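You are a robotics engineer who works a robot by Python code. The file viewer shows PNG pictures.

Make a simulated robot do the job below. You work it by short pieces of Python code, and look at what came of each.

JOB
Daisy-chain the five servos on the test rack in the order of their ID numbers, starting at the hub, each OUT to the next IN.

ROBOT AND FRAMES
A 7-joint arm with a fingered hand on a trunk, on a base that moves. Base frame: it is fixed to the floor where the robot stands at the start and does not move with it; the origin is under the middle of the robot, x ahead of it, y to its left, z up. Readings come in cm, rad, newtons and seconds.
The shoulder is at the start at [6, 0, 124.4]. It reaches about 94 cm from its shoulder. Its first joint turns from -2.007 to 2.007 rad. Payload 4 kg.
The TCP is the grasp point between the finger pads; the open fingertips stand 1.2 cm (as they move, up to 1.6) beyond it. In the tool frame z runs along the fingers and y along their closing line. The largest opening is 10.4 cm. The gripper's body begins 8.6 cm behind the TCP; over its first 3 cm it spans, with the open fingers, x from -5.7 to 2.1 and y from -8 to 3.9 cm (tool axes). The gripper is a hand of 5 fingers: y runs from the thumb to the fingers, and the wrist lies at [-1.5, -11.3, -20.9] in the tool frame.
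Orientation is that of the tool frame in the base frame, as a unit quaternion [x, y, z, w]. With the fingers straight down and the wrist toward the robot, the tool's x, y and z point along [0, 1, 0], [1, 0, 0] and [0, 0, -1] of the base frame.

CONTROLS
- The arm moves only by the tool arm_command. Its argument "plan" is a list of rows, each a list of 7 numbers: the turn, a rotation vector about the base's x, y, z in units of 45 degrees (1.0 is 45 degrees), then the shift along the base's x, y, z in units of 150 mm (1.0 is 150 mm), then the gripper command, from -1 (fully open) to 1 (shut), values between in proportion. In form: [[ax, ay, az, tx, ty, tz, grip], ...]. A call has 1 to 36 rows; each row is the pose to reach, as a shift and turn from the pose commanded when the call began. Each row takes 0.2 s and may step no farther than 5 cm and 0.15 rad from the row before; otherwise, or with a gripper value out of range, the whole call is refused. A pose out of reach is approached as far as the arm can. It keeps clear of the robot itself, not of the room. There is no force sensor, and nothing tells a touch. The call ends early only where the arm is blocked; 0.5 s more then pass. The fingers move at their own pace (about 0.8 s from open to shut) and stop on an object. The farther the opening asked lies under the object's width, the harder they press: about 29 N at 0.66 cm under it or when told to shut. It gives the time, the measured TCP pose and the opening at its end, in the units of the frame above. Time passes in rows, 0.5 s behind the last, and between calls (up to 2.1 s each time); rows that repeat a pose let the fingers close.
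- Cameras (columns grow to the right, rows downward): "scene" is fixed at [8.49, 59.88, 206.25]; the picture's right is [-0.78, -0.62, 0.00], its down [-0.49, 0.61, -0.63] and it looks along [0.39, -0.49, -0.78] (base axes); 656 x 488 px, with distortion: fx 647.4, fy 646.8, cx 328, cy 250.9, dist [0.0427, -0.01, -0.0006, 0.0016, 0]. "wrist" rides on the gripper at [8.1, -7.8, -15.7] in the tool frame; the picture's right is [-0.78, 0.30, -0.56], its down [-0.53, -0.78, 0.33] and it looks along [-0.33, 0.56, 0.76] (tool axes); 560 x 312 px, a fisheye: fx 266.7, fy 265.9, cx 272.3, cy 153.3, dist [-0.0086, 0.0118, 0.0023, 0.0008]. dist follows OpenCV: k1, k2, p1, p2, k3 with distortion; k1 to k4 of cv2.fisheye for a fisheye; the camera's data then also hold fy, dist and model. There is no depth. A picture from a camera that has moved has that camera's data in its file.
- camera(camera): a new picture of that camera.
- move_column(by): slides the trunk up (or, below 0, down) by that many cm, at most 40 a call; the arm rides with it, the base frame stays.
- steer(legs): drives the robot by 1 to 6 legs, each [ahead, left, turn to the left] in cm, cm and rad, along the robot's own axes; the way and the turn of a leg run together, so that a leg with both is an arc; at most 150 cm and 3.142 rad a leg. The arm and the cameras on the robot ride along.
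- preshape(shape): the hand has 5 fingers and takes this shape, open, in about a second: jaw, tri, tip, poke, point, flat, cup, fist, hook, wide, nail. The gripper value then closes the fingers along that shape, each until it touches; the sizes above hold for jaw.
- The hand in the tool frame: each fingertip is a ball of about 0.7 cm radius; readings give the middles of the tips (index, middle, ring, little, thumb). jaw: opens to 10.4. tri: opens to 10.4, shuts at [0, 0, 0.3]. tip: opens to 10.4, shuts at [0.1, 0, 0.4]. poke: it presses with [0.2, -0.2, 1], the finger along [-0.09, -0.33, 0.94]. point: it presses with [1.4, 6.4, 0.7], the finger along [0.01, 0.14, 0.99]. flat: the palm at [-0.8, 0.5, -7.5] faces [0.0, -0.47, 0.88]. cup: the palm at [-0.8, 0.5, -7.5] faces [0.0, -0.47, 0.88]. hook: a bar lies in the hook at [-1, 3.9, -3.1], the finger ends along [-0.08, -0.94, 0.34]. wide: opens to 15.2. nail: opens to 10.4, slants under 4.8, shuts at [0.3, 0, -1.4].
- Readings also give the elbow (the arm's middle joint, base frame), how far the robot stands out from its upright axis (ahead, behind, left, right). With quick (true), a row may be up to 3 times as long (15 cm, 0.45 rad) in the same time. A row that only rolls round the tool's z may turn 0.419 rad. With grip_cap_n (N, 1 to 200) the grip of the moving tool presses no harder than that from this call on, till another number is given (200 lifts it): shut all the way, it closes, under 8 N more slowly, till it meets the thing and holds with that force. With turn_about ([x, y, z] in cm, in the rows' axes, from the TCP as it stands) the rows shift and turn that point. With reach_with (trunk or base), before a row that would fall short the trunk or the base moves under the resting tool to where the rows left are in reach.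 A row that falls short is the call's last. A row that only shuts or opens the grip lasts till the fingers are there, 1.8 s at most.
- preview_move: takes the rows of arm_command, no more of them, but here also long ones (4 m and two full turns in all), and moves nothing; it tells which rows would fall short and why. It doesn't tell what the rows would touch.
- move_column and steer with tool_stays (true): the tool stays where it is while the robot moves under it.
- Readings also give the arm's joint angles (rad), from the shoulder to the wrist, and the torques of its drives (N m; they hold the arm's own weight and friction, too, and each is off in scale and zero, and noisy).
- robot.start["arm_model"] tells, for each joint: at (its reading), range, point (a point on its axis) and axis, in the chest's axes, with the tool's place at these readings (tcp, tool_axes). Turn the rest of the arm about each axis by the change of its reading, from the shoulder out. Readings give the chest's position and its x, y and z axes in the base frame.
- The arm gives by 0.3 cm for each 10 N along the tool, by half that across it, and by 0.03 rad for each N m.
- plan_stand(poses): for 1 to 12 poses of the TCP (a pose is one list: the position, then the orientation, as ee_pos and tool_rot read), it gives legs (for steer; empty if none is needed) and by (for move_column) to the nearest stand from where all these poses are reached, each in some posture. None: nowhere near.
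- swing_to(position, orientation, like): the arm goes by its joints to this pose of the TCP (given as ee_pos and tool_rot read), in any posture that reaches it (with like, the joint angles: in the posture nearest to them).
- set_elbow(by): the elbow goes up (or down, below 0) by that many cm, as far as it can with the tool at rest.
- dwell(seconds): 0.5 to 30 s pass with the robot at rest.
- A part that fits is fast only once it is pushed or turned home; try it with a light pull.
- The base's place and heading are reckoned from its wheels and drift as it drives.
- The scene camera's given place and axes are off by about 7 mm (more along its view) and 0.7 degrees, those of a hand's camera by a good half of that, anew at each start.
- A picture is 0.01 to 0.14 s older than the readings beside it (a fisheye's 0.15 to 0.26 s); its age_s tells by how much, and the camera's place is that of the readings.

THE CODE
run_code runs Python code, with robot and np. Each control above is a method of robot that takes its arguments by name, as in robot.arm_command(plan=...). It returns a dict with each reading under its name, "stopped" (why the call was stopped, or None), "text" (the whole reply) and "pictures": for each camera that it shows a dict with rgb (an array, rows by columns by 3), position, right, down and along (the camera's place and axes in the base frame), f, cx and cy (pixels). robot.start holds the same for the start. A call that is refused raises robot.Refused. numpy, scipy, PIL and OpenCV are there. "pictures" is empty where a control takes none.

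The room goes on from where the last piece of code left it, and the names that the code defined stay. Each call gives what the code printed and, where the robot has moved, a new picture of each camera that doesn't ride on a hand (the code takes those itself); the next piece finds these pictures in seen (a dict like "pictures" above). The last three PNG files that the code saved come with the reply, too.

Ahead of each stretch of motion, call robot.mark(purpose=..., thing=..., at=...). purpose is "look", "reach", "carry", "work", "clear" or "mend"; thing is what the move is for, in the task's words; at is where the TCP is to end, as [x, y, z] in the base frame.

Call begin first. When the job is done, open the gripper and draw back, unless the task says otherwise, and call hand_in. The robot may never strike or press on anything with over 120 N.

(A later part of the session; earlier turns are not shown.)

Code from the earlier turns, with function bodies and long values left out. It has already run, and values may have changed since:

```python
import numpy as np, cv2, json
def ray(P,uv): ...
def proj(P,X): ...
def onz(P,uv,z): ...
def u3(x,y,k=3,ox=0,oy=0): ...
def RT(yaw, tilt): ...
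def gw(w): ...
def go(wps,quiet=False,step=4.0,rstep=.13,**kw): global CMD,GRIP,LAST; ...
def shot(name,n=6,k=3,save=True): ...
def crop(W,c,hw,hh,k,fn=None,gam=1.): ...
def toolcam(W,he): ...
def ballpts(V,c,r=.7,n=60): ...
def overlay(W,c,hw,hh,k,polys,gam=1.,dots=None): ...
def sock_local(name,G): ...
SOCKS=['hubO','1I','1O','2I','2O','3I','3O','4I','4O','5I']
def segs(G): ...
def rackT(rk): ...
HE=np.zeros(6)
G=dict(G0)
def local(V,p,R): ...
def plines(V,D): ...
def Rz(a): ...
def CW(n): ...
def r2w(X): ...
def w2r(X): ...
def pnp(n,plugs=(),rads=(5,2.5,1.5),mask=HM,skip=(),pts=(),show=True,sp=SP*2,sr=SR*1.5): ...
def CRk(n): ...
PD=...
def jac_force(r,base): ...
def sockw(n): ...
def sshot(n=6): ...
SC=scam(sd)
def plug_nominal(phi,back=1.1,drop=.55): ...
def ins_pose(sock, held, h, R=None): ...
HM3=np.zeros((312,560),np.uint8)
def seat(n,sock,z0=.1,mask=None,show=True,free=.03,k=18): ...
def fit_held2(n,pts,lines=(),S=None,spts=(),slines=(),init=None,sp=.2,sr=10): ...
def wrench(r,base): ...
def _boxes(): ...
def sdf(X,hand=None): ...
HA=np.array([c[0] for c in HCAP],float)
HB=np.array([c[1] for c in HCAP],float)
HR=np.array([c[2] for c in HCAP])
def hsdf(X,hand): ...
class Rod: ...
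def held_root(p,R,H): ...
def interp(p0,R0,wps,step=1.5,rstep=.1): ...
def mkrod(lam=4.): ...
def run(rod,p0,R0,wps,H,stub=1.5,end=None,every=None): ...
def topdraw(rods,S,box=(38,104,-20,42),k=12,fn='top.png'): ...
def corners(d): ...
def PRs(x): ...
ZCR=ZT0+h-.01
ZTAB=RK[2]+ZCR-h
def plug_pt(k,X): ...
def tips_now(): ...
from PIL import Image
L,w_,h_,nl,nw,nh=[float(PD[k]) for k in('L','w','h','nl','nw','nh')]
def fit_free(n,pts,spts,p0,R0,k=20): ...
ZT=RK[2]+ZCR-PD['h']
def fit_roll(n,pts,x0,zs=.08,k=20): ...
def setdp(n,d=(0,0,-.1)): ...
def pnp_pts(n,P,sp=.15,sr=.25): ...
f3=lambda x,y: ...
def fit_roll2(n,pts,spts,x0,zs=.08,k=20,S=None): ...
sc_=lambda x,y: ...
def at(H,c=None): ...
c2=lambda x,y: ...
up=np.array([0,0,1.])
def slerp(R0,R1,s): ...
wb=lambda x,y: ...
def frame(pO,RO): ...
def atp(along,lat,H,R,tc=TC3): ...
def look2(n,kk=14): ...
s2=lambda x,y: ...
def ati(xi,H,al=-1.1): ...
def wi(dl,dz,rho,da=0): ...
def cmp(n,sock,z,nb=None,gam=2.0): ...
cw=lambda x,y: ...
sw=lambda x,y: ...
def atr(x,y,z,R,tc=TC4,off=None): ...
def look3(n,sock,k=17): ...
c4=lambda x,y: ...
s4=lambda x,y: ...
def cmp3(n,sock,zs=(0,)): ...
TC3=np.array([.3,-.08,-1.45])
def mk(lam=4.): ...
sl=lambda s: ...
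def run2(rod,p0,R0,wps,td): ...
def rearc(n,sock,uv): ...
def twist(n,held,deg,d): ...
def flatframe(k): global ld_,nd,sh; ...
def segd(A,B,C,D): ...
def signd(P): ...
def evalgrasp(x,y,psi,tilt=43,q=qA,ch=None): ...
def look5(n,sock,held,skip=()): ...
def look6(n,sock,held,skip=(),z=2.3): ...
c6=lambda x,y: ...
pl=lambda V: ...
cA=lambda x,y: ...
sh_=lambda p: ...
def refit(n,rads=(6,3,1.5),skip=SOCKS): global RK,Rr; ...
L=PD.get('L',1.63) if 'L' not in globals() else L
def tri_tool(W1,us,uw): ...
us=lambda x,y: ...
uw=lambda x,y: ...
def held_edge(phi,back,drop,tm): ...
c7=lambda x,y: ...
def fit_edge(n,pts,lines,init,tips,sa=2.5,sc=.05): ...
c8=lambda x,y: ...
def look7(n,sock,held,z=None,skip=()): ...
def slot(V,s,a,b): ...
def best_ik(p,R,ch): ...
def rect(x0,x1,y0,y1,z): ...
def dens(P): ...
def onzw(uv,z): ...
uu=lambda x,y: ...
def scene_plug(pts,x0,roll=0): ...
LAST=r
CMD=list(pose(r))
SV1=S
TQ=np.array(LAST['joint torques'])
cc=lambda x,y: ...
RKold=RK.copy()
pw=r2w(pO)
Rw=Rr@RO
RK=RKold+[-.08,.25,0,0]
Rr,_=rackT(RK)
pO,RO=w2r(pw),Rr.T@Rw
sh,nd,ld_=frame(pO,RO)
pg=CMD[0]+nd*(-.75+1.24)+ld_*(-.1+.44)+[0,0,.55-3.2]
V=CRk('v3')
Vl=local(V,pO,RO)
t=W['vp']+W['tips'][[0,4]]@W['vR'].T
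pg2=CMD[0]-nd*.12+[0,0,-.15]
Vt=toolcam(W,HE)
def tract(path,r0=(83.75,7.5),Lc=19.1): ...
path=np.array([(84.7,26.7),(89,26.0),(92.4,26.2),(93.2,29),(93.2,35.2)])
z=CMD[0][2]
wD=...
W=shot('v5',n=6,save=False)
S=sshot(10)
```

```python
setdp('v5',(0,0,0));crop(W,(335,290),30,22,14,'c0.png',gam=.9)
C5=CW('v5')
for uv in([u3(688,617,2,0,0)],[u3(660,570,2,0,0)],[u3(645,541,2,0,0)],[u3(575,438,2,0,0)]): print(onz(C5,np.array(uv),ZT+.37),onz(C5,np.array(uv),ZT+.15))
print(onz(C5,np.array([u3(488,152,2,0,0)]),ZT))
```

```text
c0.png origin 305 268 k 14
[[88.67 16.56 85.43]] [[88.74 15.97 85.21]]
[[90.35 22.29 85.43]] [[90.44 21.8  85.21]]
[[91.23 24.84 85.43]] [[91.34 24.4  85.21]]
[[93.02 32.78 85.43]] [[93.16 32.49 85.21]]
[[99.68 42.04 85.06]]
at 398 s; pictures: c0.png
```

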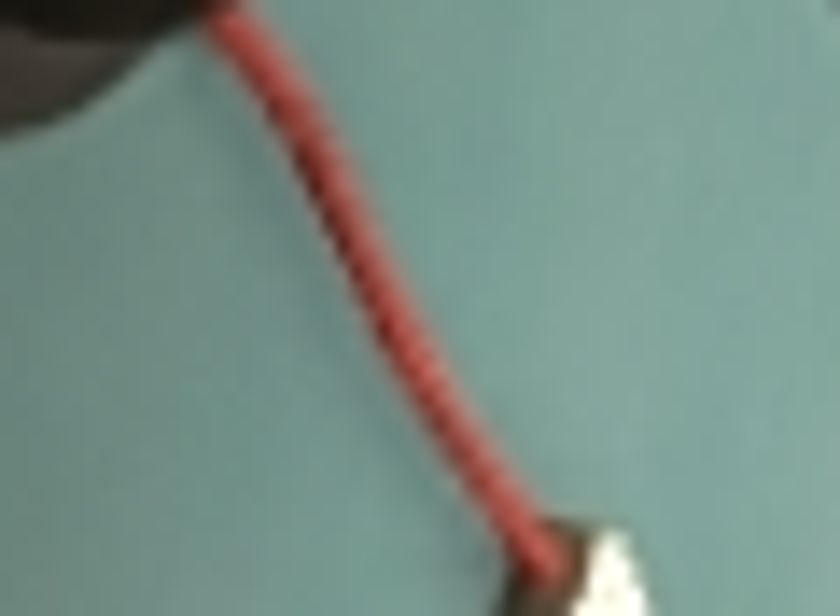

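```python
p0=CMD[0].copy()
psi=-107;nd=np.array([np.cos(np.radians(psi)),np.sin(np.radians(psi)),0]);ld_=np.cross([0,0,1.],nd);sh=np.array([88.67,16.5,ZT+h_])+L*nd
Rg=RT(psi+90,45);ph=atp(-1.2,.1,3.2,Rg);print(ph)
robot.mark(purpose='clear',thing='far plug of the last red lead',at=[float(x) for x in p0+[-.3,-1,3]])
go([(p0+[0,0,-.1],None,gw(2.1)),(None,None,None),(p0+[-.2,-.3,2.5],None,None,1.25)],grip_cap_n=6)
robot.mark(purpose='reach',thing='near plug of the last red lead',at=[float(x) for x in ph-[0,0,2.7]])
go([((91.2,26,89.5),RT(-8,32),None,2.8),(ph+[.4,1.5,1.2],Rg,None,2.6),(ph,Rg,None,1.)])
TQ=np.array(LAST['joint torques'])
W=shot('v6',n=8,save=False);setdp('v6',(0,0,-.03));S=sshot(10);W['S']=S
V=CRk('v6');p_=w2r(sh);R_=Rz(np.radians(psi)-RK[3])
Vl=local(V,p_,R_);c=proj(Vl,[-.5,0,0])[0];print(c)
crop(W,c,22,22,20,'c0.png',gam=1.1)
Image.fromarray(overlay(W,c,22,22,20,plines(Vl,PD),gam=.8)).save('c1.png')
ls=[(proj(V,np.linspace(a_,b_,12)),(0,255,255)) for a_,b_,t_,_,_ in segs(G)]
Image.fromarray(overlay(W,(280,156),280,156,3,ls)).save('w.png')
```

```text
[88.3  14.83 87.52]
t 400.0 n 5 pos [92.9  34.7  87.09] err [-0.1  -0.2  -0.04] roterr [-0.12  0.05 -0.17] w 2.14 q [-0.41  1.46  0.77  0.71  1.51 -1.14 -2.  ] tips [0.22, 1.82, -1.41] [0.28, -1.92, -1.51] chest [24.3, 0.8, 116.86]
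t 402.6 n 10 pos [88.39 14.69 87.5 ] err [ 0.09 -0.14 -0.02] roterr [ 0.13  0.07 -0.2 ] w 2.15 q [-0.25  1.36  0.6   1.02  1.51 -1.48 -1.89] tips [0.22, 1.82, -1.41] [0.28, -1.92, -1.51] chest [24.3, 0.74, 116.86]
[236.17 195.25]
c0.png origin 214 173 k 20
at 403 s; pictures: scene, c0.png, c1.png, w.png
```

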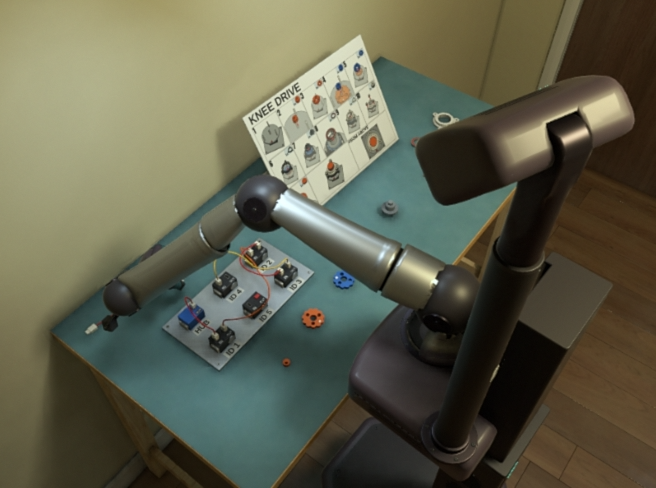

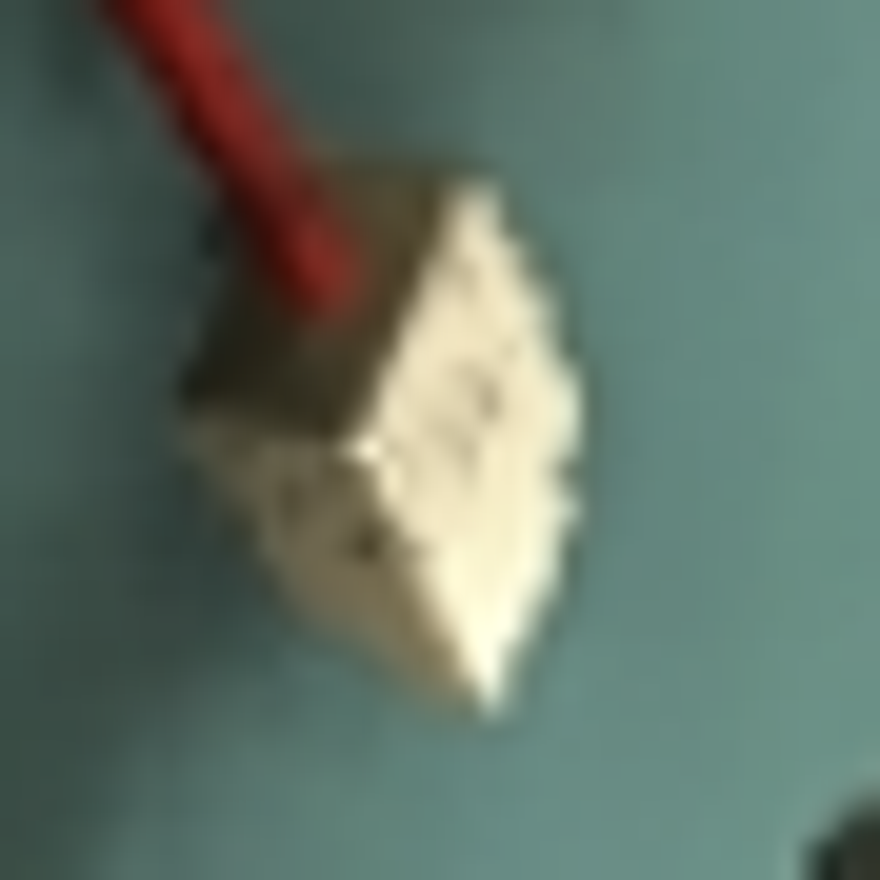

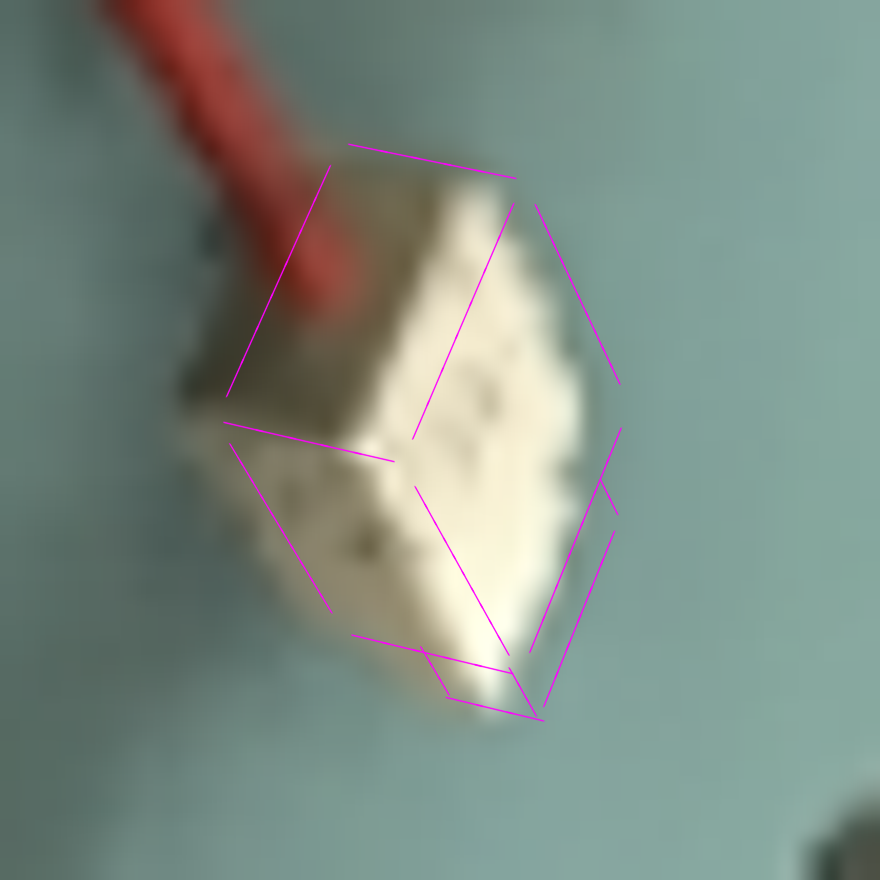

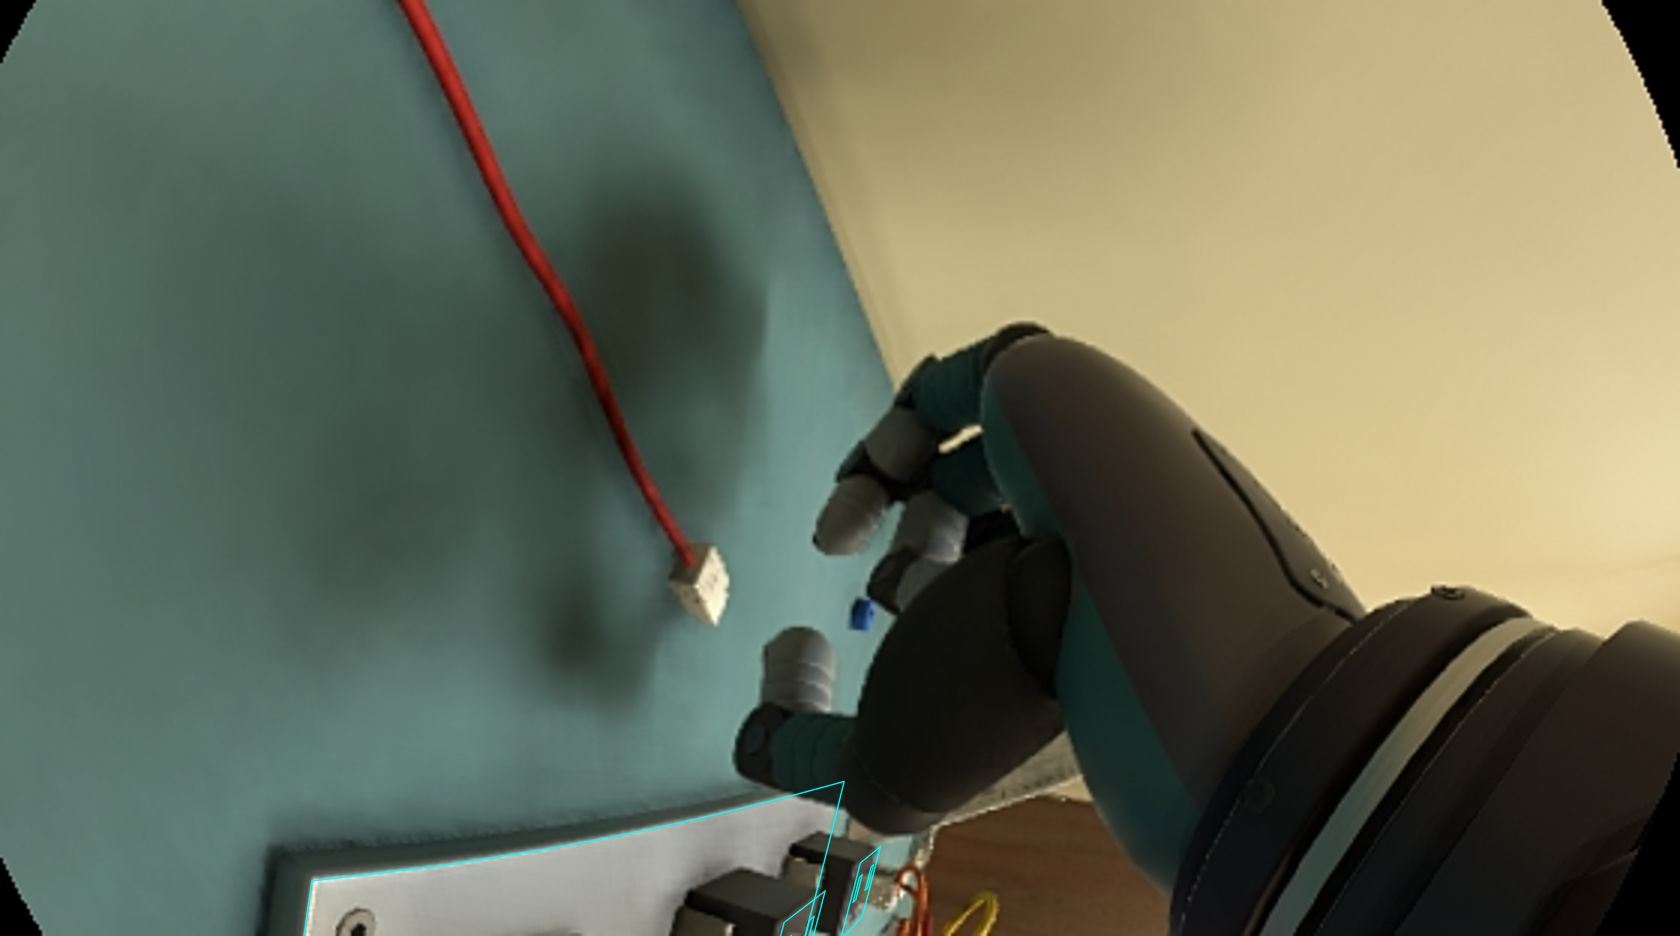

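```python
pnp('v6',mask=HM3,skip=SOCKS,show=False,rads=(2,1.5))
cc=lambda x,y:u3(x,y,20,214,173)
pts=[((-L,w_,h_),cc(478,178)),((-L,-w_,h_),cc(345,448)),((-L,-w_,-h_),cc(175,412)),((-L,w_,-h_),cc(295,140)),((0,w_,h_),cc(585,405)),((0,-w_,-h_),cc(298,625)),((nl,-.46,.19),cc(497,722)),((nl,.46,.19),cc(578,520))]
pO,RO=fit_roll2('v6',pts,[],[p_[0],p_[1],np.radians(psi)-RK[3],ZCR,0,0],zs=.05)
crop(S,(92,329),12,12,30,'c0.png',gam=.8)
```

```text
v6 edges 11 med 0.18 dp [ 0.05 -0.01  0.07] [-0.09  0.02  0.02] TCP [88.44 14.68 87.57] minus cmd [ 0.14 -0.14  0.05] [ 0.04  0.09 -0.18]
res [-0.4 -0.1 -0.  -0.6  0.7  0.6 -0.8 -0.1  0.1 -0.5  0.3  0.   0.1  0.6 -0.2 -0.1  0.1  0. ] world [88.19 15.07 85.41] psi -107.76002378884958 pitch roll [-0.46  0.2 ]
tips in plug [-0.85  2.18  2.99 -0.93 -1.56  3.04] | along, lateral, height [-0.88  2.17  3.34 -0.95 -1.58  3.38]
c0.png origin 80 317 k 30
at 403 s; pictures: c1.png, c0.png
```

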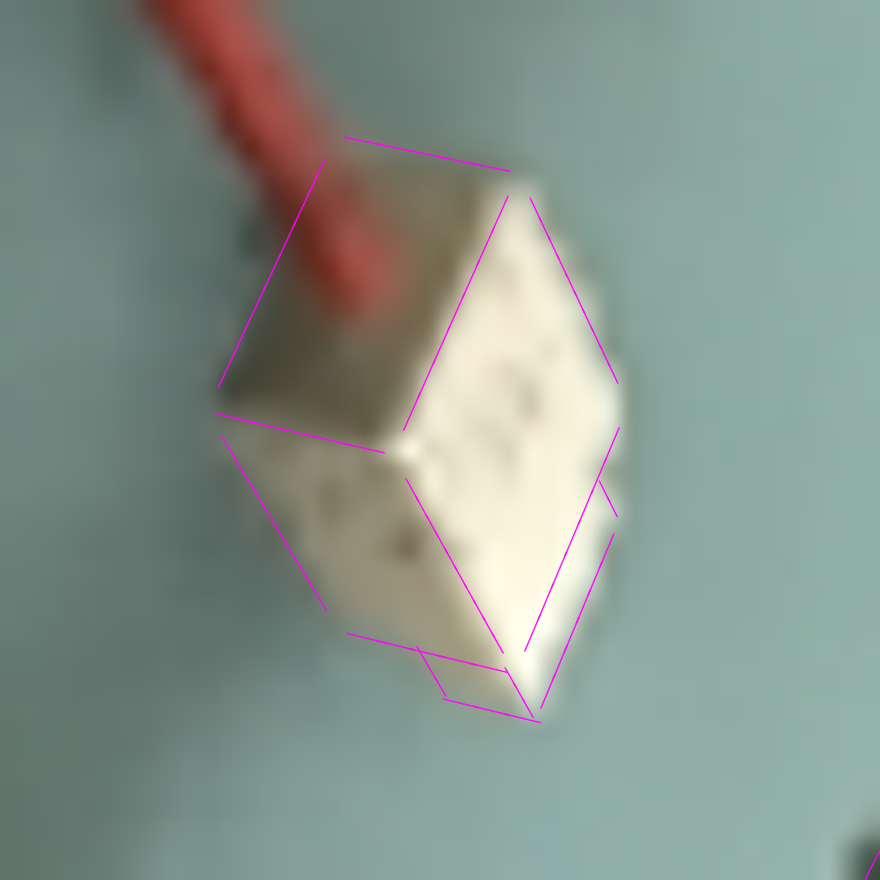

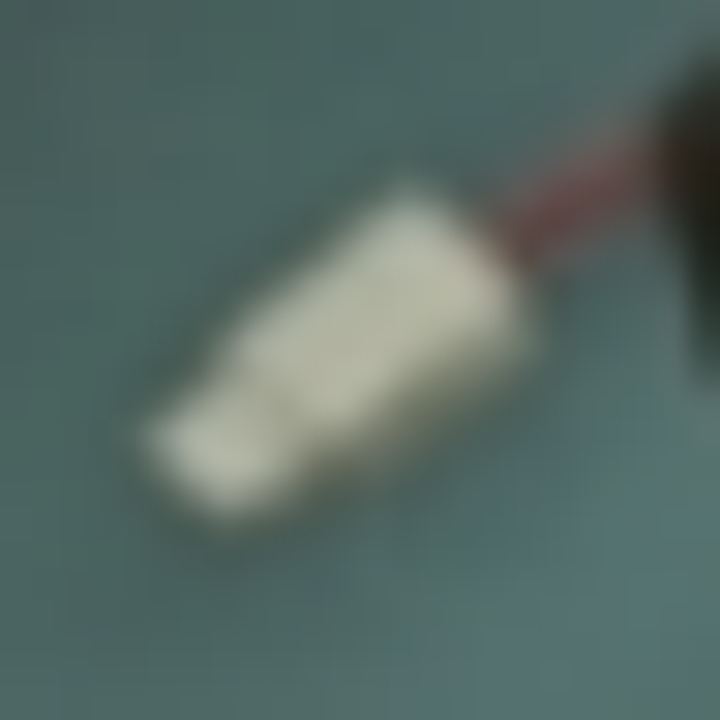

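```python
sh,nd,ld_=frame(pO,RO)
pg=CMD[0]+nd*(-1.3+.92)+ld_*(.12-.3)+[0,0,.52-3.36]
go([(pg+[0,0,1.0],None,None,.9),(pg,None,None,.35)])
print('F',jac_force(LAST,TQ))
W=shot('v7',n=8,save=False);setdp('v7',(0,0,0));pnp('v7',mask=HM3,skip=SOCKS,show=False,rads=(2,1.5))
V=CRk('v7');Vl=local(V,pO,RO);c=proj(Vl,[-.5,0,0])[0];Vt=toolcam(W,HE)
crop(W,(270,200),22,22,20,'c0.png',gam=.9)
Image.fromarray(overlay(W,(270,200),22,22,20,plines(Vl,PD)+[ballpts(Vt,W['tips'][i]) for i in(0,4)],gam=.7)).save('c1.png')
t=W['vp']+W['tips'][[0,4]]@W['vR'].T;print(np.c_[(t-sh)@np.c_[nd,ld_],t[:,2]-ZT])
```

```text
t 404.1 n 6 pos [88.29 15.16 85.02] err [ 0.04 -0.08  0.34] roterr [ 0.11 -0.07 -0.14] w 2.16 q [-0.27  1.43  0.59  0.97  1.5  -1.46 -1.88] tips [0.22, 1.82, -1.41] [0.21, -1.77, -1.48] chest [24.24, 0.74, 116.88]
F [-1.16 -0.05  5.63]
v7 edges 5 med 0.39 dp [ 0.   -0.    0.04] [-0.03  0.01  0.  ] TCP [88.29 15.16 85.06] minus cmd [ 0.04 -0.08  0.38] [ 0.07 -0.07 -0.14]
c0.png origin 248 178 k 20
[[-1.28  1.87  0.84]
 [-1.29 -1.72  0.9 ]]
at 404 s; pictures: scene, c0.png, c1.png
```

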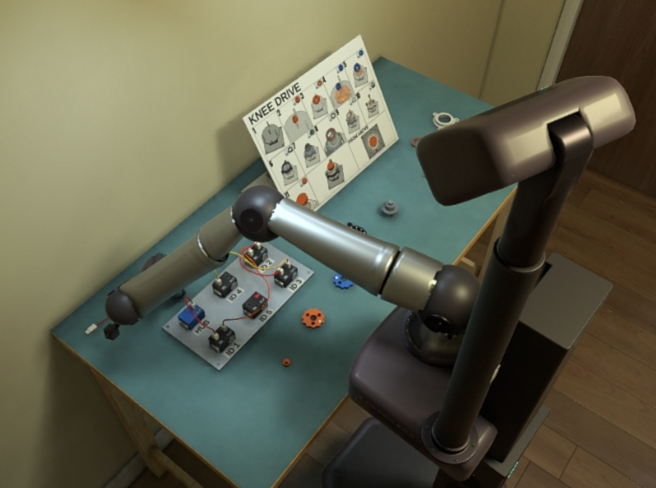

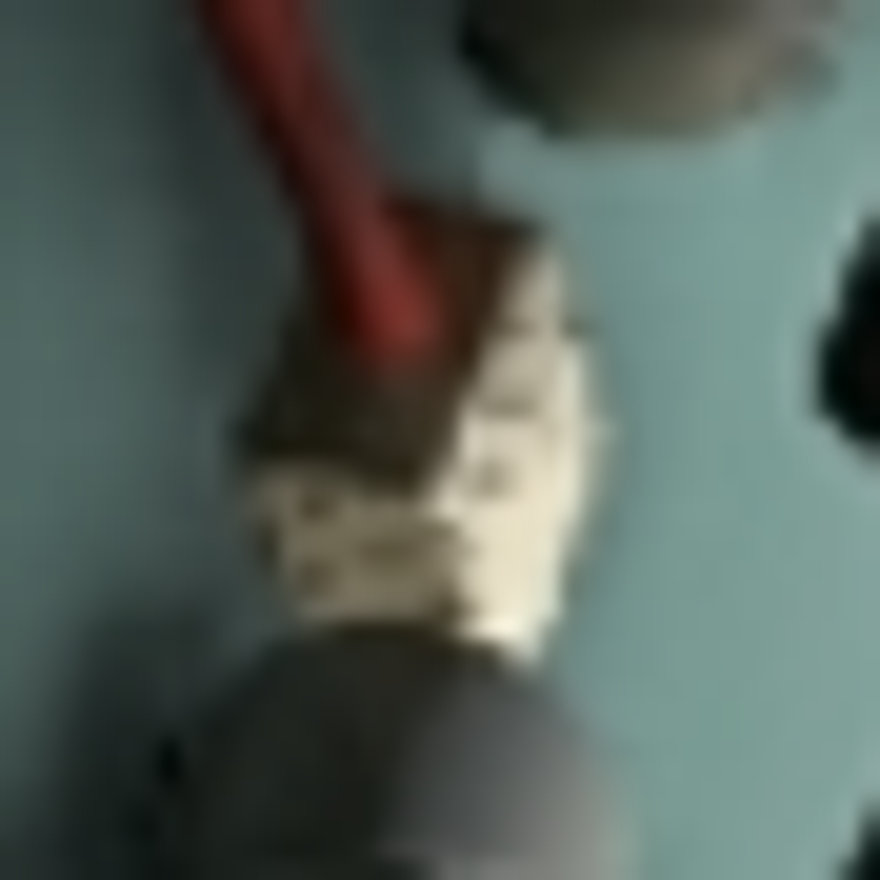

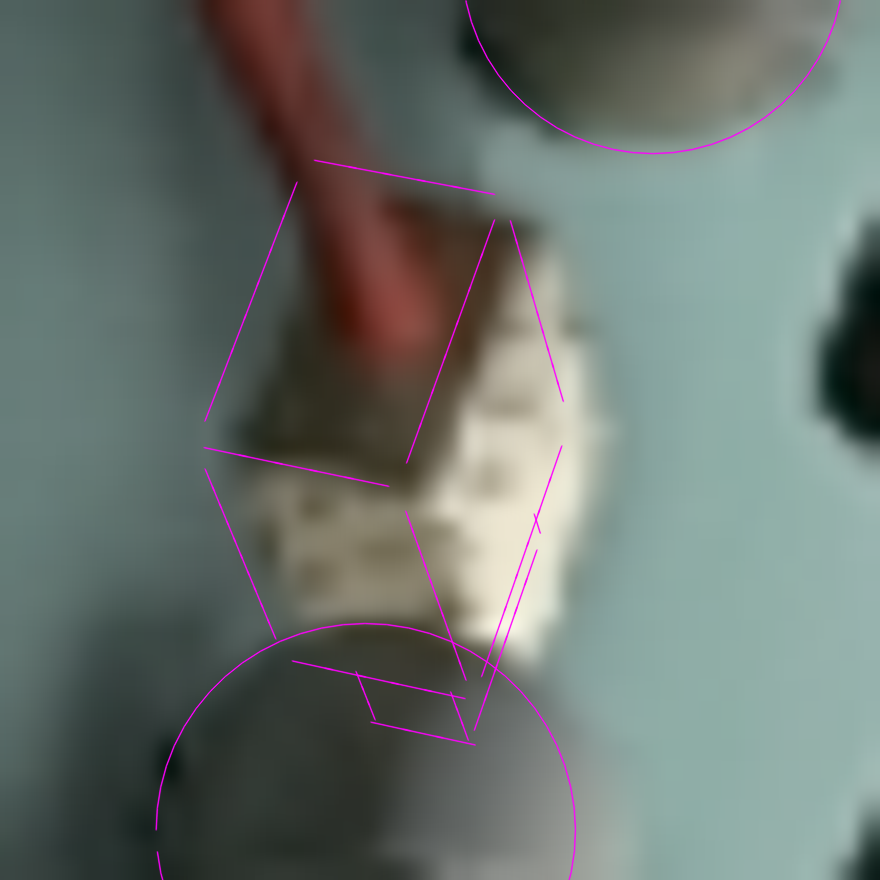

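```python
pg2=CMD[0].copy()
go([(None,None,1.),(None,None,1.),(None,None,1.)],grip_cap_n=6)
print('F',jac_force(LAST,TQ))
robot.mark(purpose='carry',thing='last red lead plug to ID 4 OUT',at=[79.1,9.6,91.0])
go([(pg2+[0,0,.35],None,1.),(pg2+[0,0,2.7],None,1.,.8)],grip_cap_n=6)
W=shot('v8',n=8,save=False);setdp('v8',(0,0,0));Vt=toolcam(W,HE);S=sshot(10)
crop(W,(268,196),20,20,20,'c0.png',gam=.9)
Hn=plug_nominal(45,1.3,.4);Hn=(Hn[0]+[0,-.15,0],Hn[1])
Image.fromarray(overlay(W,(268,196),20,20,20,plines(local(Vt,*Hn),PD)+[ballpts(Vt,W['tips'][i]) for i in(0,4)],gam=.7)).save('c1.png')
```

```text
t 405.4 n 3 pos [88.47 15.11 85.01] err [ 0.22 -0.13  0.33] roterr [ 0.05 -0.25 -0.16] w 1.03 q [-0.27  1.43  0.59  0.97  1.5  -1.46 -1.88] tips [0.33, 0.76, -1.37] [0.21, -1.77, -1.48] chest [24.27, 0.72, 116.87]
F [ 2.31 -0.58  7.24]
t 406.8 n 4 pos [88.25 15.04 87.44] err [ 0.   -0.2   0.06] roterr [ 0.2   0.05 -0.02] w 0.71 q [-0.26  1.37  0.6   1.01  1.51 -1.48 -1.89] tips [0.44, 0.84, -1.26] [0.13, -1.46, -1.51] chest [24.29, 0.75, 116.86]
c0.png origin 248 176 k 20
at 407 s; pictures: scene, c0.png, c1.png
```

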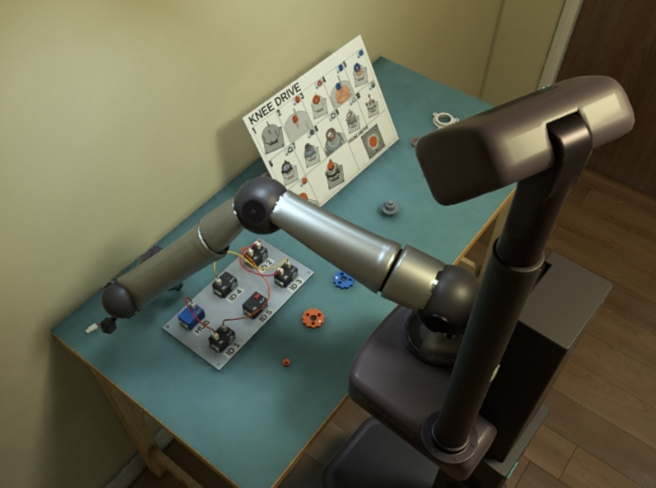

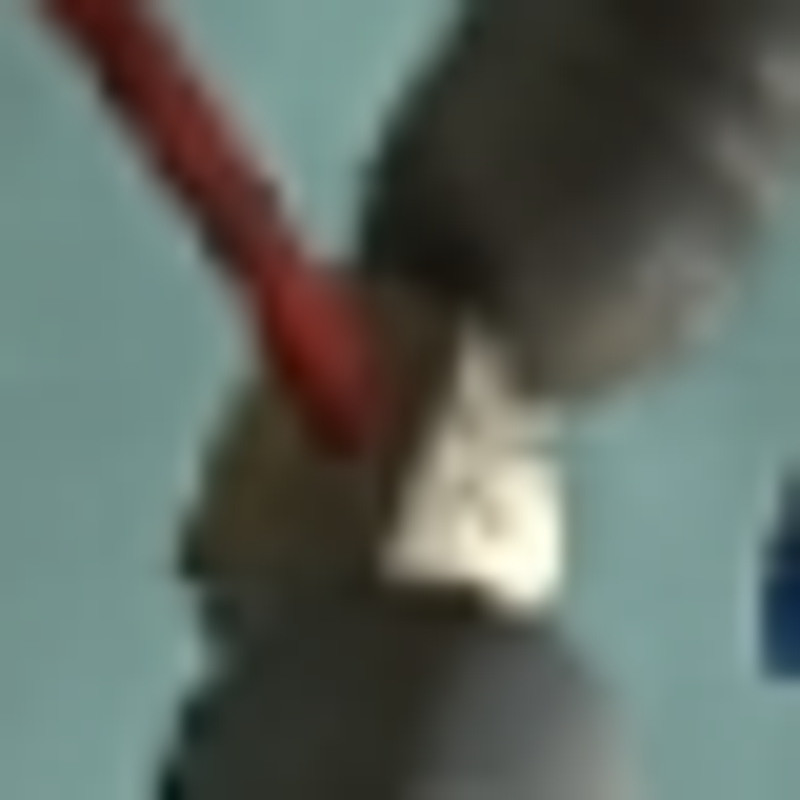

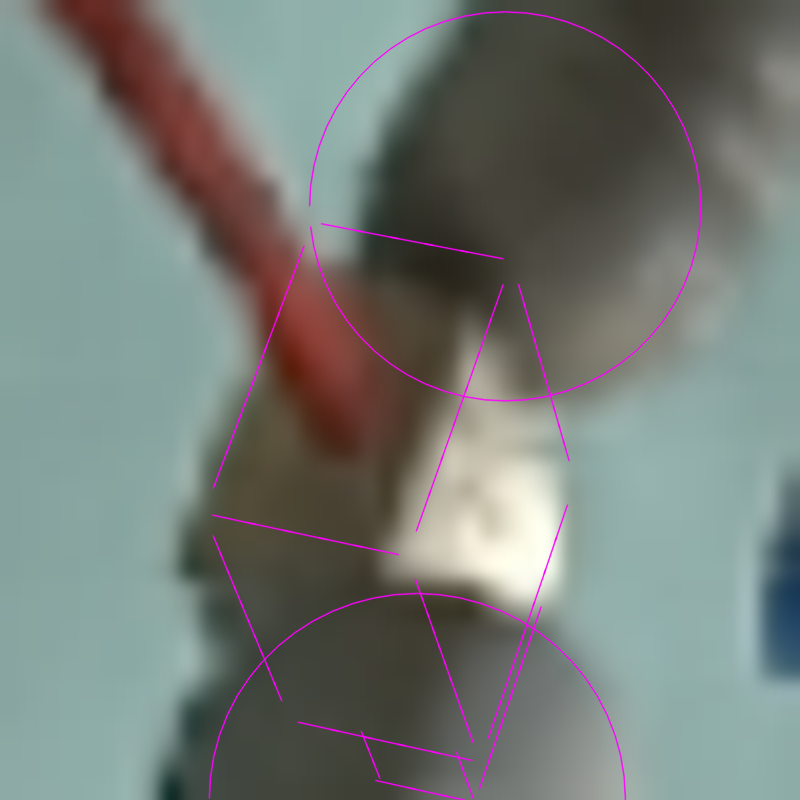

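```python
Hr=fit_held2('v8',[((-L,w_,-h_),c6(290,255),.9),((-L,w_,h_),c6(472,300),.5),((-L,-w_,-h_),c6(178,555),.5),((-L,-w_,h_),c6(378,590),.6),((0,w_,h_),c6(565,510),.9)],init=Hn)
print(Hr,ins_pose('4O',Hr,1.6))
from scipy.interpolate import splprep,splev
def spl(P,n=200):
    t,_=splprep(np.array(P).T,s=0,k=min(3,len(P)-1));return np.array(splev(np.linspace(0,1,n),t)).T
def tricurve(Va,Pa,Vb,Pb):
    Pb=spl(Pb,400);out=[];j0=0
    for uv in spl(Pa,14):
        da=ray(Va,np.array([uv]))[0];db=ray(Vb,Pb);nn=np.cross(da,db);dist=(nn@(Vb['position']-Va['position']))/np.linalg.norm(nn,axis=1)
        js=[j for j in range(max(0,j0-5),len(Pb)-1) if dist[j]*dist[j+1]<=0]
        j=js[0] if js else j0+int(np.argmin(np.abs(dist[j0:])));j0=j
        A=np.c_[da,-db[j]];t=np.linalg.lstsq(A,Vb['position']-Va['position'],rcond=None)[0]
        out.append(np.r_[r2w(Va['position']+t[0]*da),dist[j]])
    return np.array(out)
RKn=RK.copy();RK=RKold.copy();Vu=CRk('u10');RK=RKn
Pa=[u3(x,y,4,195,85) for x,y in((300,440),(230,340),(180,250),(165,170),(190,105),(260,75),(350,72),(450,82),(550,110))]
Pb=[u3(x,y,8,165,230) for x,y in((428,400),(400,310),(400,240),(440,188),(500,170),(580,188),(650,245),(720,295),(800,310),(880,290),(940,250),(975,228))]
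YC=tricurve(Vu,Pa,SC,Pb);print(YC)
```

```text
res [-0.5  0.4  0.6 -0.6 -0.2  0.  -0.1  0.3 -0.1  0.1]
rot(roll,pitch,yaw) [-0.49 -2.49  0.77] sd [0.09 0.1  0.16] [1.84 2.44 2.14]
in rack: shoulder [13.69  4.37 -0.87] nose tip [13.46  3.67 -0.84] axis [-0.32 -0.95  0.04] width dir [ 0.95 -0.32 -0.01]
tips in plug [-1.36  1.11  0.26 -1.34 -1.19  0.63]
(array([-0.41, -0.25, -0.14]), array([[-0.74,  0.02, -0.68],
       [ 0.01,  1.  ,  0.01],
       [ 0.68, -0.  , -0.74]])) (array([79.25,  9.28, 91.23]), array([[-0.01,  1.  , -0.03],
       [ 0.68,  0.03,  0.74],
       [ 0.74, -0.01, -0.68]]))
[[78.98 11.31 90.27 -0.02]
 [79.38 11.18 91.54 -0.01]
 [79.82 10.95 92.51 -0.04]
 [80.25 10.66 93.35 -0.01]
 [80.68 10.16 93.93 -0.04]
 [81.19  9.2  94.07 -0.  ]
 [81.99  7.08 93.13 -0.02]
 [80.88  7.37 94.54  0.  ]
 [80.67  5.42 93.1   0.01]
 [79.81  4.69 92.57  0.03]
 [78.74  4.51 92.44  0.04]
 [77.62  4.59 92.46  0.01]
 [76.53  4.73 92.43  0.03]
 [75.5   4.59 91.95  0.01]]
at 407 s; pictures: c1.png
```

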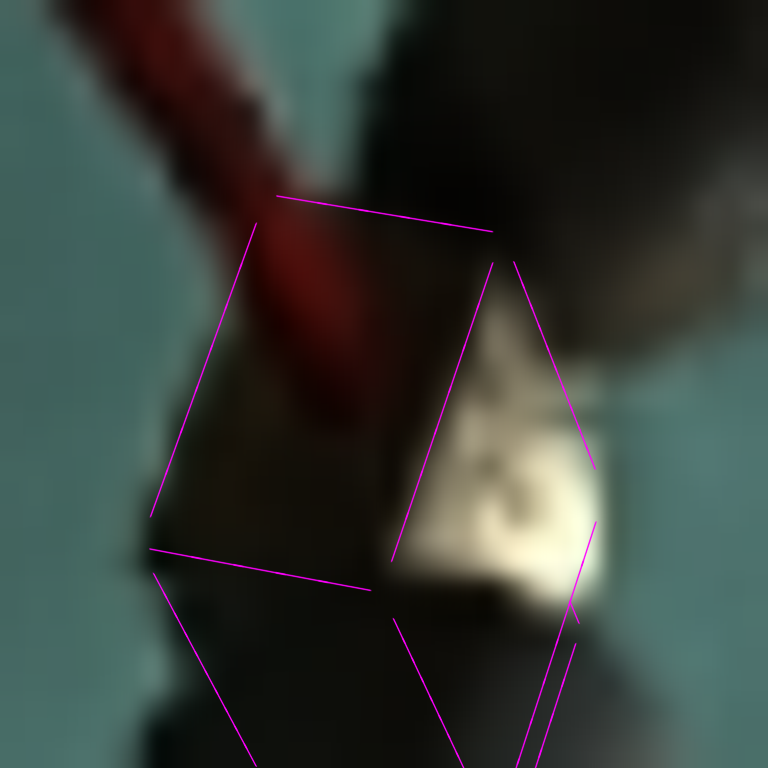

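```python
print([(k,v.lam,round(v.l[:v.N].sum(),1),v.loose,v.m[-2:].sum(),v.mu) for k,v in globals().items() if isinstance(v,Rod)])
uu=lambda x,y:u3(x,y,30,80,317)
B2=scene_plug([((-L/2,0,h_),uu(370,305)),((nl*.55,0,.19),uu(222,452))],[19,25,1.5])
```

```text
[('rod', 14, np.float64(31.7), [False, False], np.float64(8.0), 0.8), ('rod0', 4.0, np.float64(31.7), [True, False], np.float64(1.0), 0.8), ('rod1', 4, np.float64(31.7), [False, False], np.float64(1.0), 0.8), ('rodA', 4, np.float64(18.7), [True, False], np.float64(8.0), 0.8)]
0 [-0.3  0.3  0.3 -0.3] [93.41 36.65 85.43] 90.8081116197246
at 407 s; pictures: none, as the robot has not moved
```

```python
print(np.c_[HA,HB,HR])
Rins=RT(2.4,-46);pins,_=ins_pose('4O',Hr,1.6,Rins);print(pins)
p0,R0=CMD;r_,t_=held_root(p0,R0,Hr)
paths={'arc':[((89.5,11,94),RT(-13,30)),((90,8.5,99),RT(-6,5)),((84,8.5,98.5),RT(0,-25)),((78.5,9.3,95.8),Rins),(pins,Rins),(pins-[0,0,2.4],Rins)],
'low':[((90,9,91),RT(-12,35)),((90,5,95),RT(-6,5)),((85,6,98),RT(0,-25)),((78.5,9.3,95.8),Rins),(pins,Rins),(pins-[0,0,2.4],Rins)],
'direct':[((87,13,93),RT(-12,25)),((83,10.5,97.5),RT(-4,-15)),((78.5,9.3,95.8),Rins),(pins,Rins),(pins-[0,0,2.4],Rins)]}
res=[]
for k,w in paths.items():
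    for lam,loose in((4,True),(5,False)):
        rd=Rod([r_+1.0*t_,(91.2,25,85.3),(93.43,35.0,85.43),(93.4,37.4,85.43)],18.1,lam=lam,mp=8,mu=.8,loose0=loose,loose1=loose)
        print(k,lam,loose,end=' ');rd2,sn=run(rd,p0,R0,w,Hr,stub=1.0);res.append(rd2.pts())
topdraw(res,SV1,box=(64,104,-8,42),k=16);
```

```text
[[  0.3    1.    -1.35   0.5    3.1   -1.9    0.7 ]
 [  0.5    3.1   -1.9    0.8    4.5   -4.     0.85]
 [  0.8    4.5   -4.     1.1    2.95  -8.2    1.05]
 [  0.25  -1.4   -1.45   0.1   -3.6   -2.     0.75]
 [  0.1   -3.6   -2.     0.    -5.3   -5.3    1.  ]
 [  0.    -5.3   -5.3    0.    -3.5  -10.     1.7 ]
 [ -0.8   -0.2   -5.8   -0.9   -0.2   -3.9    0.75]
 [ -0.9   -0.2   -3.9   -1.     2.6   -3.     0.85]
 [ -1.     2.6   -3.    -0.9    2.9   -8.     1.  ]
 [ -2.5   -0.4   -6.5   -2.6   -0.4   -4.6    0.75]
 [ -2.6   -0.4   -4.6   -2.7    2.3   -3.7    0.85]
 [ -2.7    2.3   -3.7   -2.7    2.8   -8.     1.  ]
 [ -3.7   -0.6   -7.1   -3.75  -0.55  -5.4    0.7 ]
 [ -3.75  -0.55  -5.4   -4.     1.7   -4.6    0.8 ]
 [ -4.     1.7   -4.6   -4.4    2.3   -8.4    0.9 ]
 [  0.7    2.3   -8.6    0.7   -5.   -13.     1.5 ]
 [ -1.8    2.3   -8.6   -1.8   -5.   -13.     1.6 ]
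 [ -4.2    2.1   -8.8   -4.2   -5.   -13.     1.5 ]
 [ -1.5   -6.   -14.    -1.5  -11.3  -20.9    4.  ]
 [  8.1   -7.8  -15.7    7.5   -8.6  -17.     1.7 ]]
[79.24  9.31 91.22]
arc 4 True tail [87.48 16.48 85.39] psi 17.0
arc 5 False tail [86.28 17.73 85.38] psi 6.0
low 4 True tail [88.03 15.91 85.39] psi 0.0
low 5 False tail [86.96 17.09 85.38] psi 2.0
direct 4 True tail [85.53 18.33 85.39] psi 46.0
direct 5 False tail [83.9  19.41 85.5 ] psi 24.0
at 407 s; pictures: top.png
```

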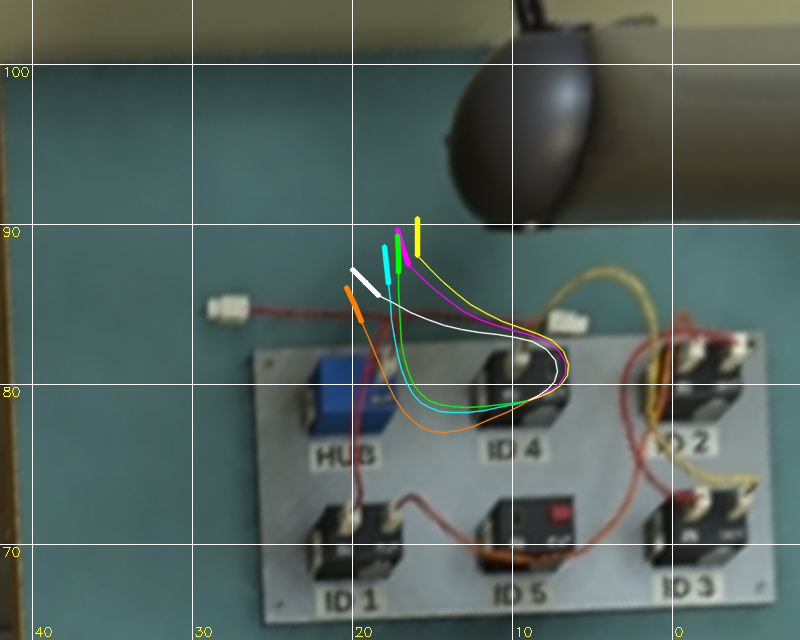

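```python
PLUGS=[s for s in SOCKS if s!='5I']
def obst(X):
    d,_=sdf(X.copy());Xr=w2r(X)
    for s in PLUGS:
        q=np.abs(Xr-(sock_local(s,G)+[0,0,L/2]))-[w_,h_,L/2];d=np.minimum(d,np.linalg.norm(np.maximum(q,0),axis=1)+np.minimum(q.max(1),0))
    return d
def handclear(p,R,skip=(0,3),table=False):
    s=np.linspace(0,1,8)[:,None,None];X=p+(HA+(HB-HA)*s)@R.T;P=X.reshape(-1,3)
    global ZTAB
    z0=ZTAB
    if not table: ZTAB=0
    d=obst(P);ZTAB=z0
    d=np.minimum(d,100.3-.042*(P[:,1]-26)-P[:,0]);d=np.minimum(d,signd(P))
    d=d.reshape(8,-1).min(0)-HR
    for k in skip: d[k]=9
    return d
def tailmap(tilt=45):
    for psi in(10,25,40,50,60,70):
        print('psi',psi)
        for y in(22,19,16,13,10):
            row=[]
            for x in(86,87.5,89,90.5,92):
                R=RT(psi+90,tilt);d=handclear(np.array([x,y,ZT+.7])-R@TC3,R,skip=());row.append('%5.1f(%2d)'%(d.min(),d.argmin()))
            print('  y',y,*row)
tailmap()
```

```text
psi 10
  y 22   0.1(19)   1.0(15)   0.7(19)  -0.0(19)  -1.4(19)
  y 19  -0.4(15)   1.0(15)   0.8(19)  -0.0(19)  -1.3(19)
  y 16   0.1( 2)   1.1(15)   1.6(19)   1.0(19)   1.0(19)
  y 13  -0.3(15)   0.7(15)   1.1(19)   0.2(19)  -0.3(19)
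  y 10  -0.7(15)   0.5(15)   1.1(19)   0.1(19)  -0.5(19)
psi 25
  y 22  -0.1( 2)  -0.1(19)  -1.4(19)  -1.6(19)  -0.2(19)
  y 19  -0.5(15)   0.9( 2)   1.2(19)   1.3(19)   1.4(19)
  y 16   0.1( 2)   0.1(19)  -0.6(19)  -0.8(19)  -0.3(19)
  y 13  -0.5(15)   0.1(19)  -0.8(19)  -1.2(19)  -0.5(19)
  y 10  -0.6(15)   0.3(19)   0.1(19)  -0.1(19)   0.2(19)
psi 40
  y 22  -0.3( 2)   0.7( 2)   1.3(19)   2.3(19)   3.4(19)
  y 19  -0.4( 2)  -0.2(19)   0.7(19)   1.8(19)   3.1(19)
  y 16  -1.1(19)  -0.9(19)   0.4(19)   1.6(19)   2.9(19)
  y 13  -0.8(19)  -0.6(19)   0.4(19)   1.5(19)   2.9(19)
  y 10  -0.7( 2)   0.5( 2)   1.4( 2)   2.7( 2)   3.2(19)
psi 50
  y 22  -0.2( 2)   0.5( 2)   1.6( 2)   2.9( 2)   4.3( 2)
  y 19  -0.3( 2)   0.5( 2)   1.4( 2)   2.8( 2)   4.2( 2)
  y 16  -0.1( 1)   0.4( 2)   1.3( 2)   2.7( 2)   4.1( 2)
  y 13  -0.6( 2)   0.4( 2)   1.2( 2)   2.5( 2)   4.0( 2)
  y 10  -0.7( 2)   0.4( 2)   1.1( 2)   2.4( 2)   3.8( 2)
psi 60
  y 22  -0.1( 1)   0.4( 2)   1.4( 2)   2.7( 2)   1.7(18)
  y 19  -0.2( 1)   0.4( 2)   1.3( 2)   2.6( 2)   1.8(18)
  y 16  -0.3( 1)   0.4( 2)   1.2( 2)   2.5( 2)   1.9(18)
  y 13  -0.4( 2)   0.4( 2)   1.1( 2)   2.4( 2)   2.1(18)
  y 10  -0.6( 2)   0.4( 1)   1.0( 2)   2.3( 2)   2.2(18)
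psi 70
  y 22  -0.2( 1)   0.4( 2)   1.4( 2)   0.3(18)  -1.2(18)
  y 19  -0.3( 1)   0.4( 2)   1.3( 2)   0.5(18)  -1.0(18)
  y 16  -0.4( 1)   0.4( 2)   1.2( 2)   0.6(18)  -0.9(18)
  y 13  -0.4( 1)   0.4( 2)   1.1( 2)   0.7(18)  -0.8(18)
  y 10  -0.5( 1)   0.3( 1)   1.0( 2)   0.9(18)  -0.6(18)
at 407 s; pictures: none, as the robot has not moved
```

```python
fin=[((78.6,9.3,95.6),Rins),(pins,Rins),(pins-[0,0,2.4],Rins)]
paths={'a':[((91,12,94),RT(-13,30)),((91,8,99),RT(-6,10)),((86,5,99.5),RT(0,-15))]+fin,
'b':[((91,10,91),RT(-12,35)),((90,4,95),RT(-6,10)),((85,2,98),RT(0,-15))]+fin,
'c':[((91,12,95),RT(-12,30)),((91,10,101),RT(-6,10)),((86,7,101.5),RT(0,-15))]+fin}
res=[]
for k,w in paths.items():
    for lam,loose in((3,True),(3,False),(4,True)):
        rd=Rod([r_+1.0*t_,(91.2,25,85.3),(93.43,35.0,85.43),(93.4,37.4,85.43)],18.1,lam=lam,mp=8,mu=.8,loose0=False,loose1=loose)
        print(k,lam,loose,end=' ');rd2,sn=run(rd,p0,R0,w,Hr,stub=1.0);res.append(rd2.pts())
        print('    ',[(np.round(X[-3],1).tolist(),int(np.degrees(np.arctan2(*(X[-1]-X[-3])[[1,0]])))) for X in sn[1:]])
topdraw(res,SV1,box=(64,104,-8,42),k=16);
```

```text
a 3 True tail [89.16 12.61 85.39] psi 98.0
     [([91.7, 19.1, 85.4], 85), ([88.6, 12.7, 85.4], 63), ([88.3, 12.8, 85.4], 54), ([89.1, 12.6, 85.4], 95), ([89.2, 12.6, 85.4], 97)]
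a 3 False tail [88.06 14.29 85.38] psi 34.0
     [([91.7, 19.6, 86.0], 85), ([89.1, 13.8, 86.3], 64), ([88.1, 14.2, 85.4], 36), ([88.1, 14.3, 85.4], 34), ([88.1, 14.3, 85.4], 33)]
a 4 True tail [87.88 13.17 85.39] psi 48.0
     [([91.7, 19.1, 85.5], 85), ([88.5, 13.0, 86.0], 60), ([87.8, 13.2, 85.4], 42), ([87.8, 13.2, 85.4], 42), ([87.9, 13.2, 85.4], 47)]
b 3 True tail [89.2  11.85 85.39] psi 102.0
     [([91.4, 19.2, 85.4], 83), ([88.5, 12.0, 85.4], 65), ([88.4, 12.0, 85.4], 61), ([89.2, 11.8, 85.4], 100), ([89.2, 11.8, 85.4], 101)]
b 3 False tail [87.81 12.73 85.38] psi 31.0
     [([91.4, 19.1, 85.4], 83), ([88.6, 12.2, 85.8], 65), ([87.9, 12.6, 85.4], 39), ([87.8, 12.7, 85.4], 34), ([87.8, 12.7, 85.4], 31)]
b 4 True tail [87.8  11.85 85.39] psi 54.0
     [([91.5, 19.4, 85.4], 83), ([88.1, 11.7, 85.4], 63), ([87.8, 11.9, 85.4], 53), ([87.8, 11.9, 85.4], 53), ([87.8, 11.9, 85.4], 54)]
c 3 True tail [87.26 12.66 85.39] psi 40.0
     [([91.5, 18.6, 86.0], 84), ([88.0, 12.5, 86.6], 58), ([87.3, 12.6, 85.4], 41), ([87.3, 12.6, 85.4], 41), ([87.3, 12.7, 85.4], 39)]
c 3 False tail [87.22 13.57 85.38] psi 30.0
     [([91.6, 19.6, 86.6], 84), ([88.4, 13.4, 87.0], 59), ([87.2, 13.5, 85.4], 33), ([87.2, 13.5, 85.4], 31), ([87.2, 13.6, 85.4], 30)]
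c 4 True tail [86.34 12.83 85.38] psi 28.0
     [([91.6, 18.9, 86.4], 84), ([87.5, 12.7, 87.1], 53), ([86.3, 12.9, 85.4], 24), ([86.3, 12.8, 85.4], 26), ([86.3, 12.8, 85.4], 28)]
at 407 s; pictures: top.png
```

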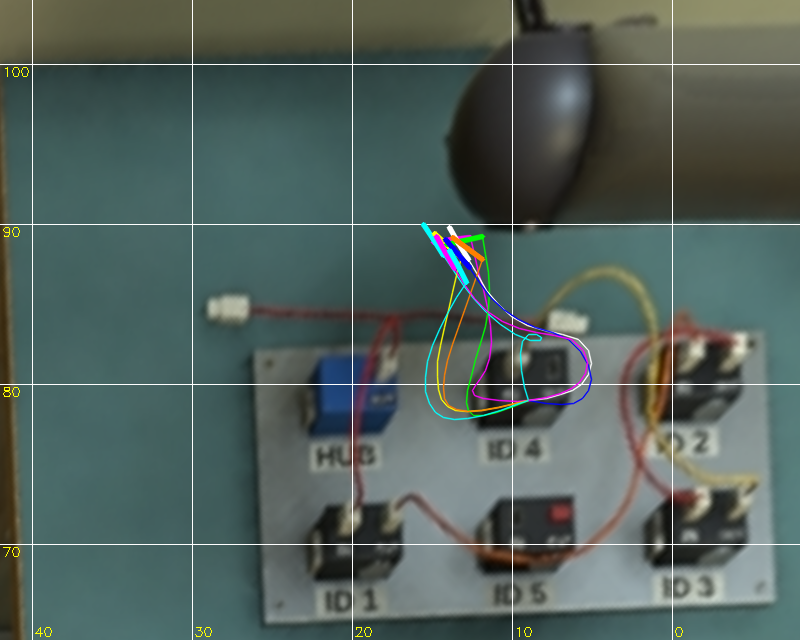

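```python
r4=sockw('4I')+[0,0,L];r3=sockw('3O')+[0,0,L]
Y0=np.vstack([r4+[0.2,0,.6],YC[[1,2,3,4,5],:3]+[-.08,.25,0],[[81.3,7.2,93.8],[80.6,5.6,93.1],[78.7,4.8,92.5],[75.5,4.6,92.1],[72.7,2.7,91.9],[71,0.2,92.2],[70.5,-1.5,91.6]],r3,r3-[0,0,2.3]])
lenY=np.linalg.norm(np.diff(Y0[:-1],axis=0),axis=1).sum();print(lenY)
def simY(wps,lam=4,loose=False):
    rd=Rod(Y0,lenY,lam=lam,mp=1,mu=.5,loose0=loose,loose1=False);t0=np.array([.3,-.1,.95]);out=[]
    pa,Ra=np.array(wps[0][0],float),wps[0][1]
    for wp in wps[1:]:
        for p,R in interp(pa,Ra,[wp],step=.4):
            rd.step(Y0[0],t0,hand=(p,R),end=(r3,np.array([0,0,-1.]),True),it=80)
        pa,Ra=np.array(wp[0],float),wp[1];out.append(rd.pts())
    return out
HA0,HB0,HR0=HA.copy(),HB.copy(),HR.copy()
HA=np.vstack([HA0,Hr[0]-Hr[1][:,0]*1.2]);HB=np.vstack([HB0,Hr[0]+Hr[1][:,0]*.35]);HR=np.r_[HR0,.5]
import matplotlib;matplotlib.use('Agg');import matplotlib.pyplot as plt
seat=pins-[0,0,2.5];up=seat+[0,-1.5,7]
cases={'high':[((84,9.3,95.4),Rins),((78.6,9.3,95.2),Rins),(pins,Rins),(seat,Rins),(up,Rins)],
'z93.3':[((88,10,93.3),Rins),((79.2,9.3,93.3),Rins),(pins,Rins),(seat,Rins),(up,Rins)],
'z92':[((88,10,92),Rins),((79.2,9.3,92),Rins),(pins,Rins),(seat,Rins),(up,Rins)],
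'slope':[((87,10,96),Rins),((83.5,9.5,94.5),Rins),((81,9.3,92),Rins),(pins,Rins),(seat,Rins),(up,Rins)]}
fig,ax=plt.subplots(2,4,figsize=(17,9))
for i,(k,w) in enumerate(cases.items()):
    o=simY(w)
    for X,c in zip([Y0]+o[-3:],('0.6','b','r','g')):
        ax[0,i].plot(-X[:,1],X[:,0],c);ax[1,i].plot(-X[:,1],X[:,2],c)
    A=seat+HA@Rins.T;B=seat+HB@Rins.T
    for a,b in zip(A[:-3],B[:-3]): ax[0,i].plot([-a[1],-b[1]],[a[0],b[0]],'k',lw=6,alpha=.2);ax[1,i].plot([-a[1],-b[1]],[a[2],b[2]],'k',lw=6,alpha=.2)
    for s in SOCKS[3:]: ax[0,i].plot(-sockw(s)[1],sockw(s)[0],'ms')
    ax[0,i].set_title(k);ax[0,i].set_aspect(1);ax[1,i].set_aspect(1)
plt.tight_layout();plt.savefig('c0.png',dpi=90)
HA,HB,HR=HA0,HB0,HR0
```

```text
23.890144010464738
Traceback (most recent call last):
  File "code373", line 14, in <module>
    import matplotlib;matplotlib.use('Agg');import matplotlib.pyplot as plt
    ^^^^^^^^^^^^^^^^^
ModuleNotFoundError: No module named 'matplotlib'
at 407 s; pictures: none, as the robot has not moved
```

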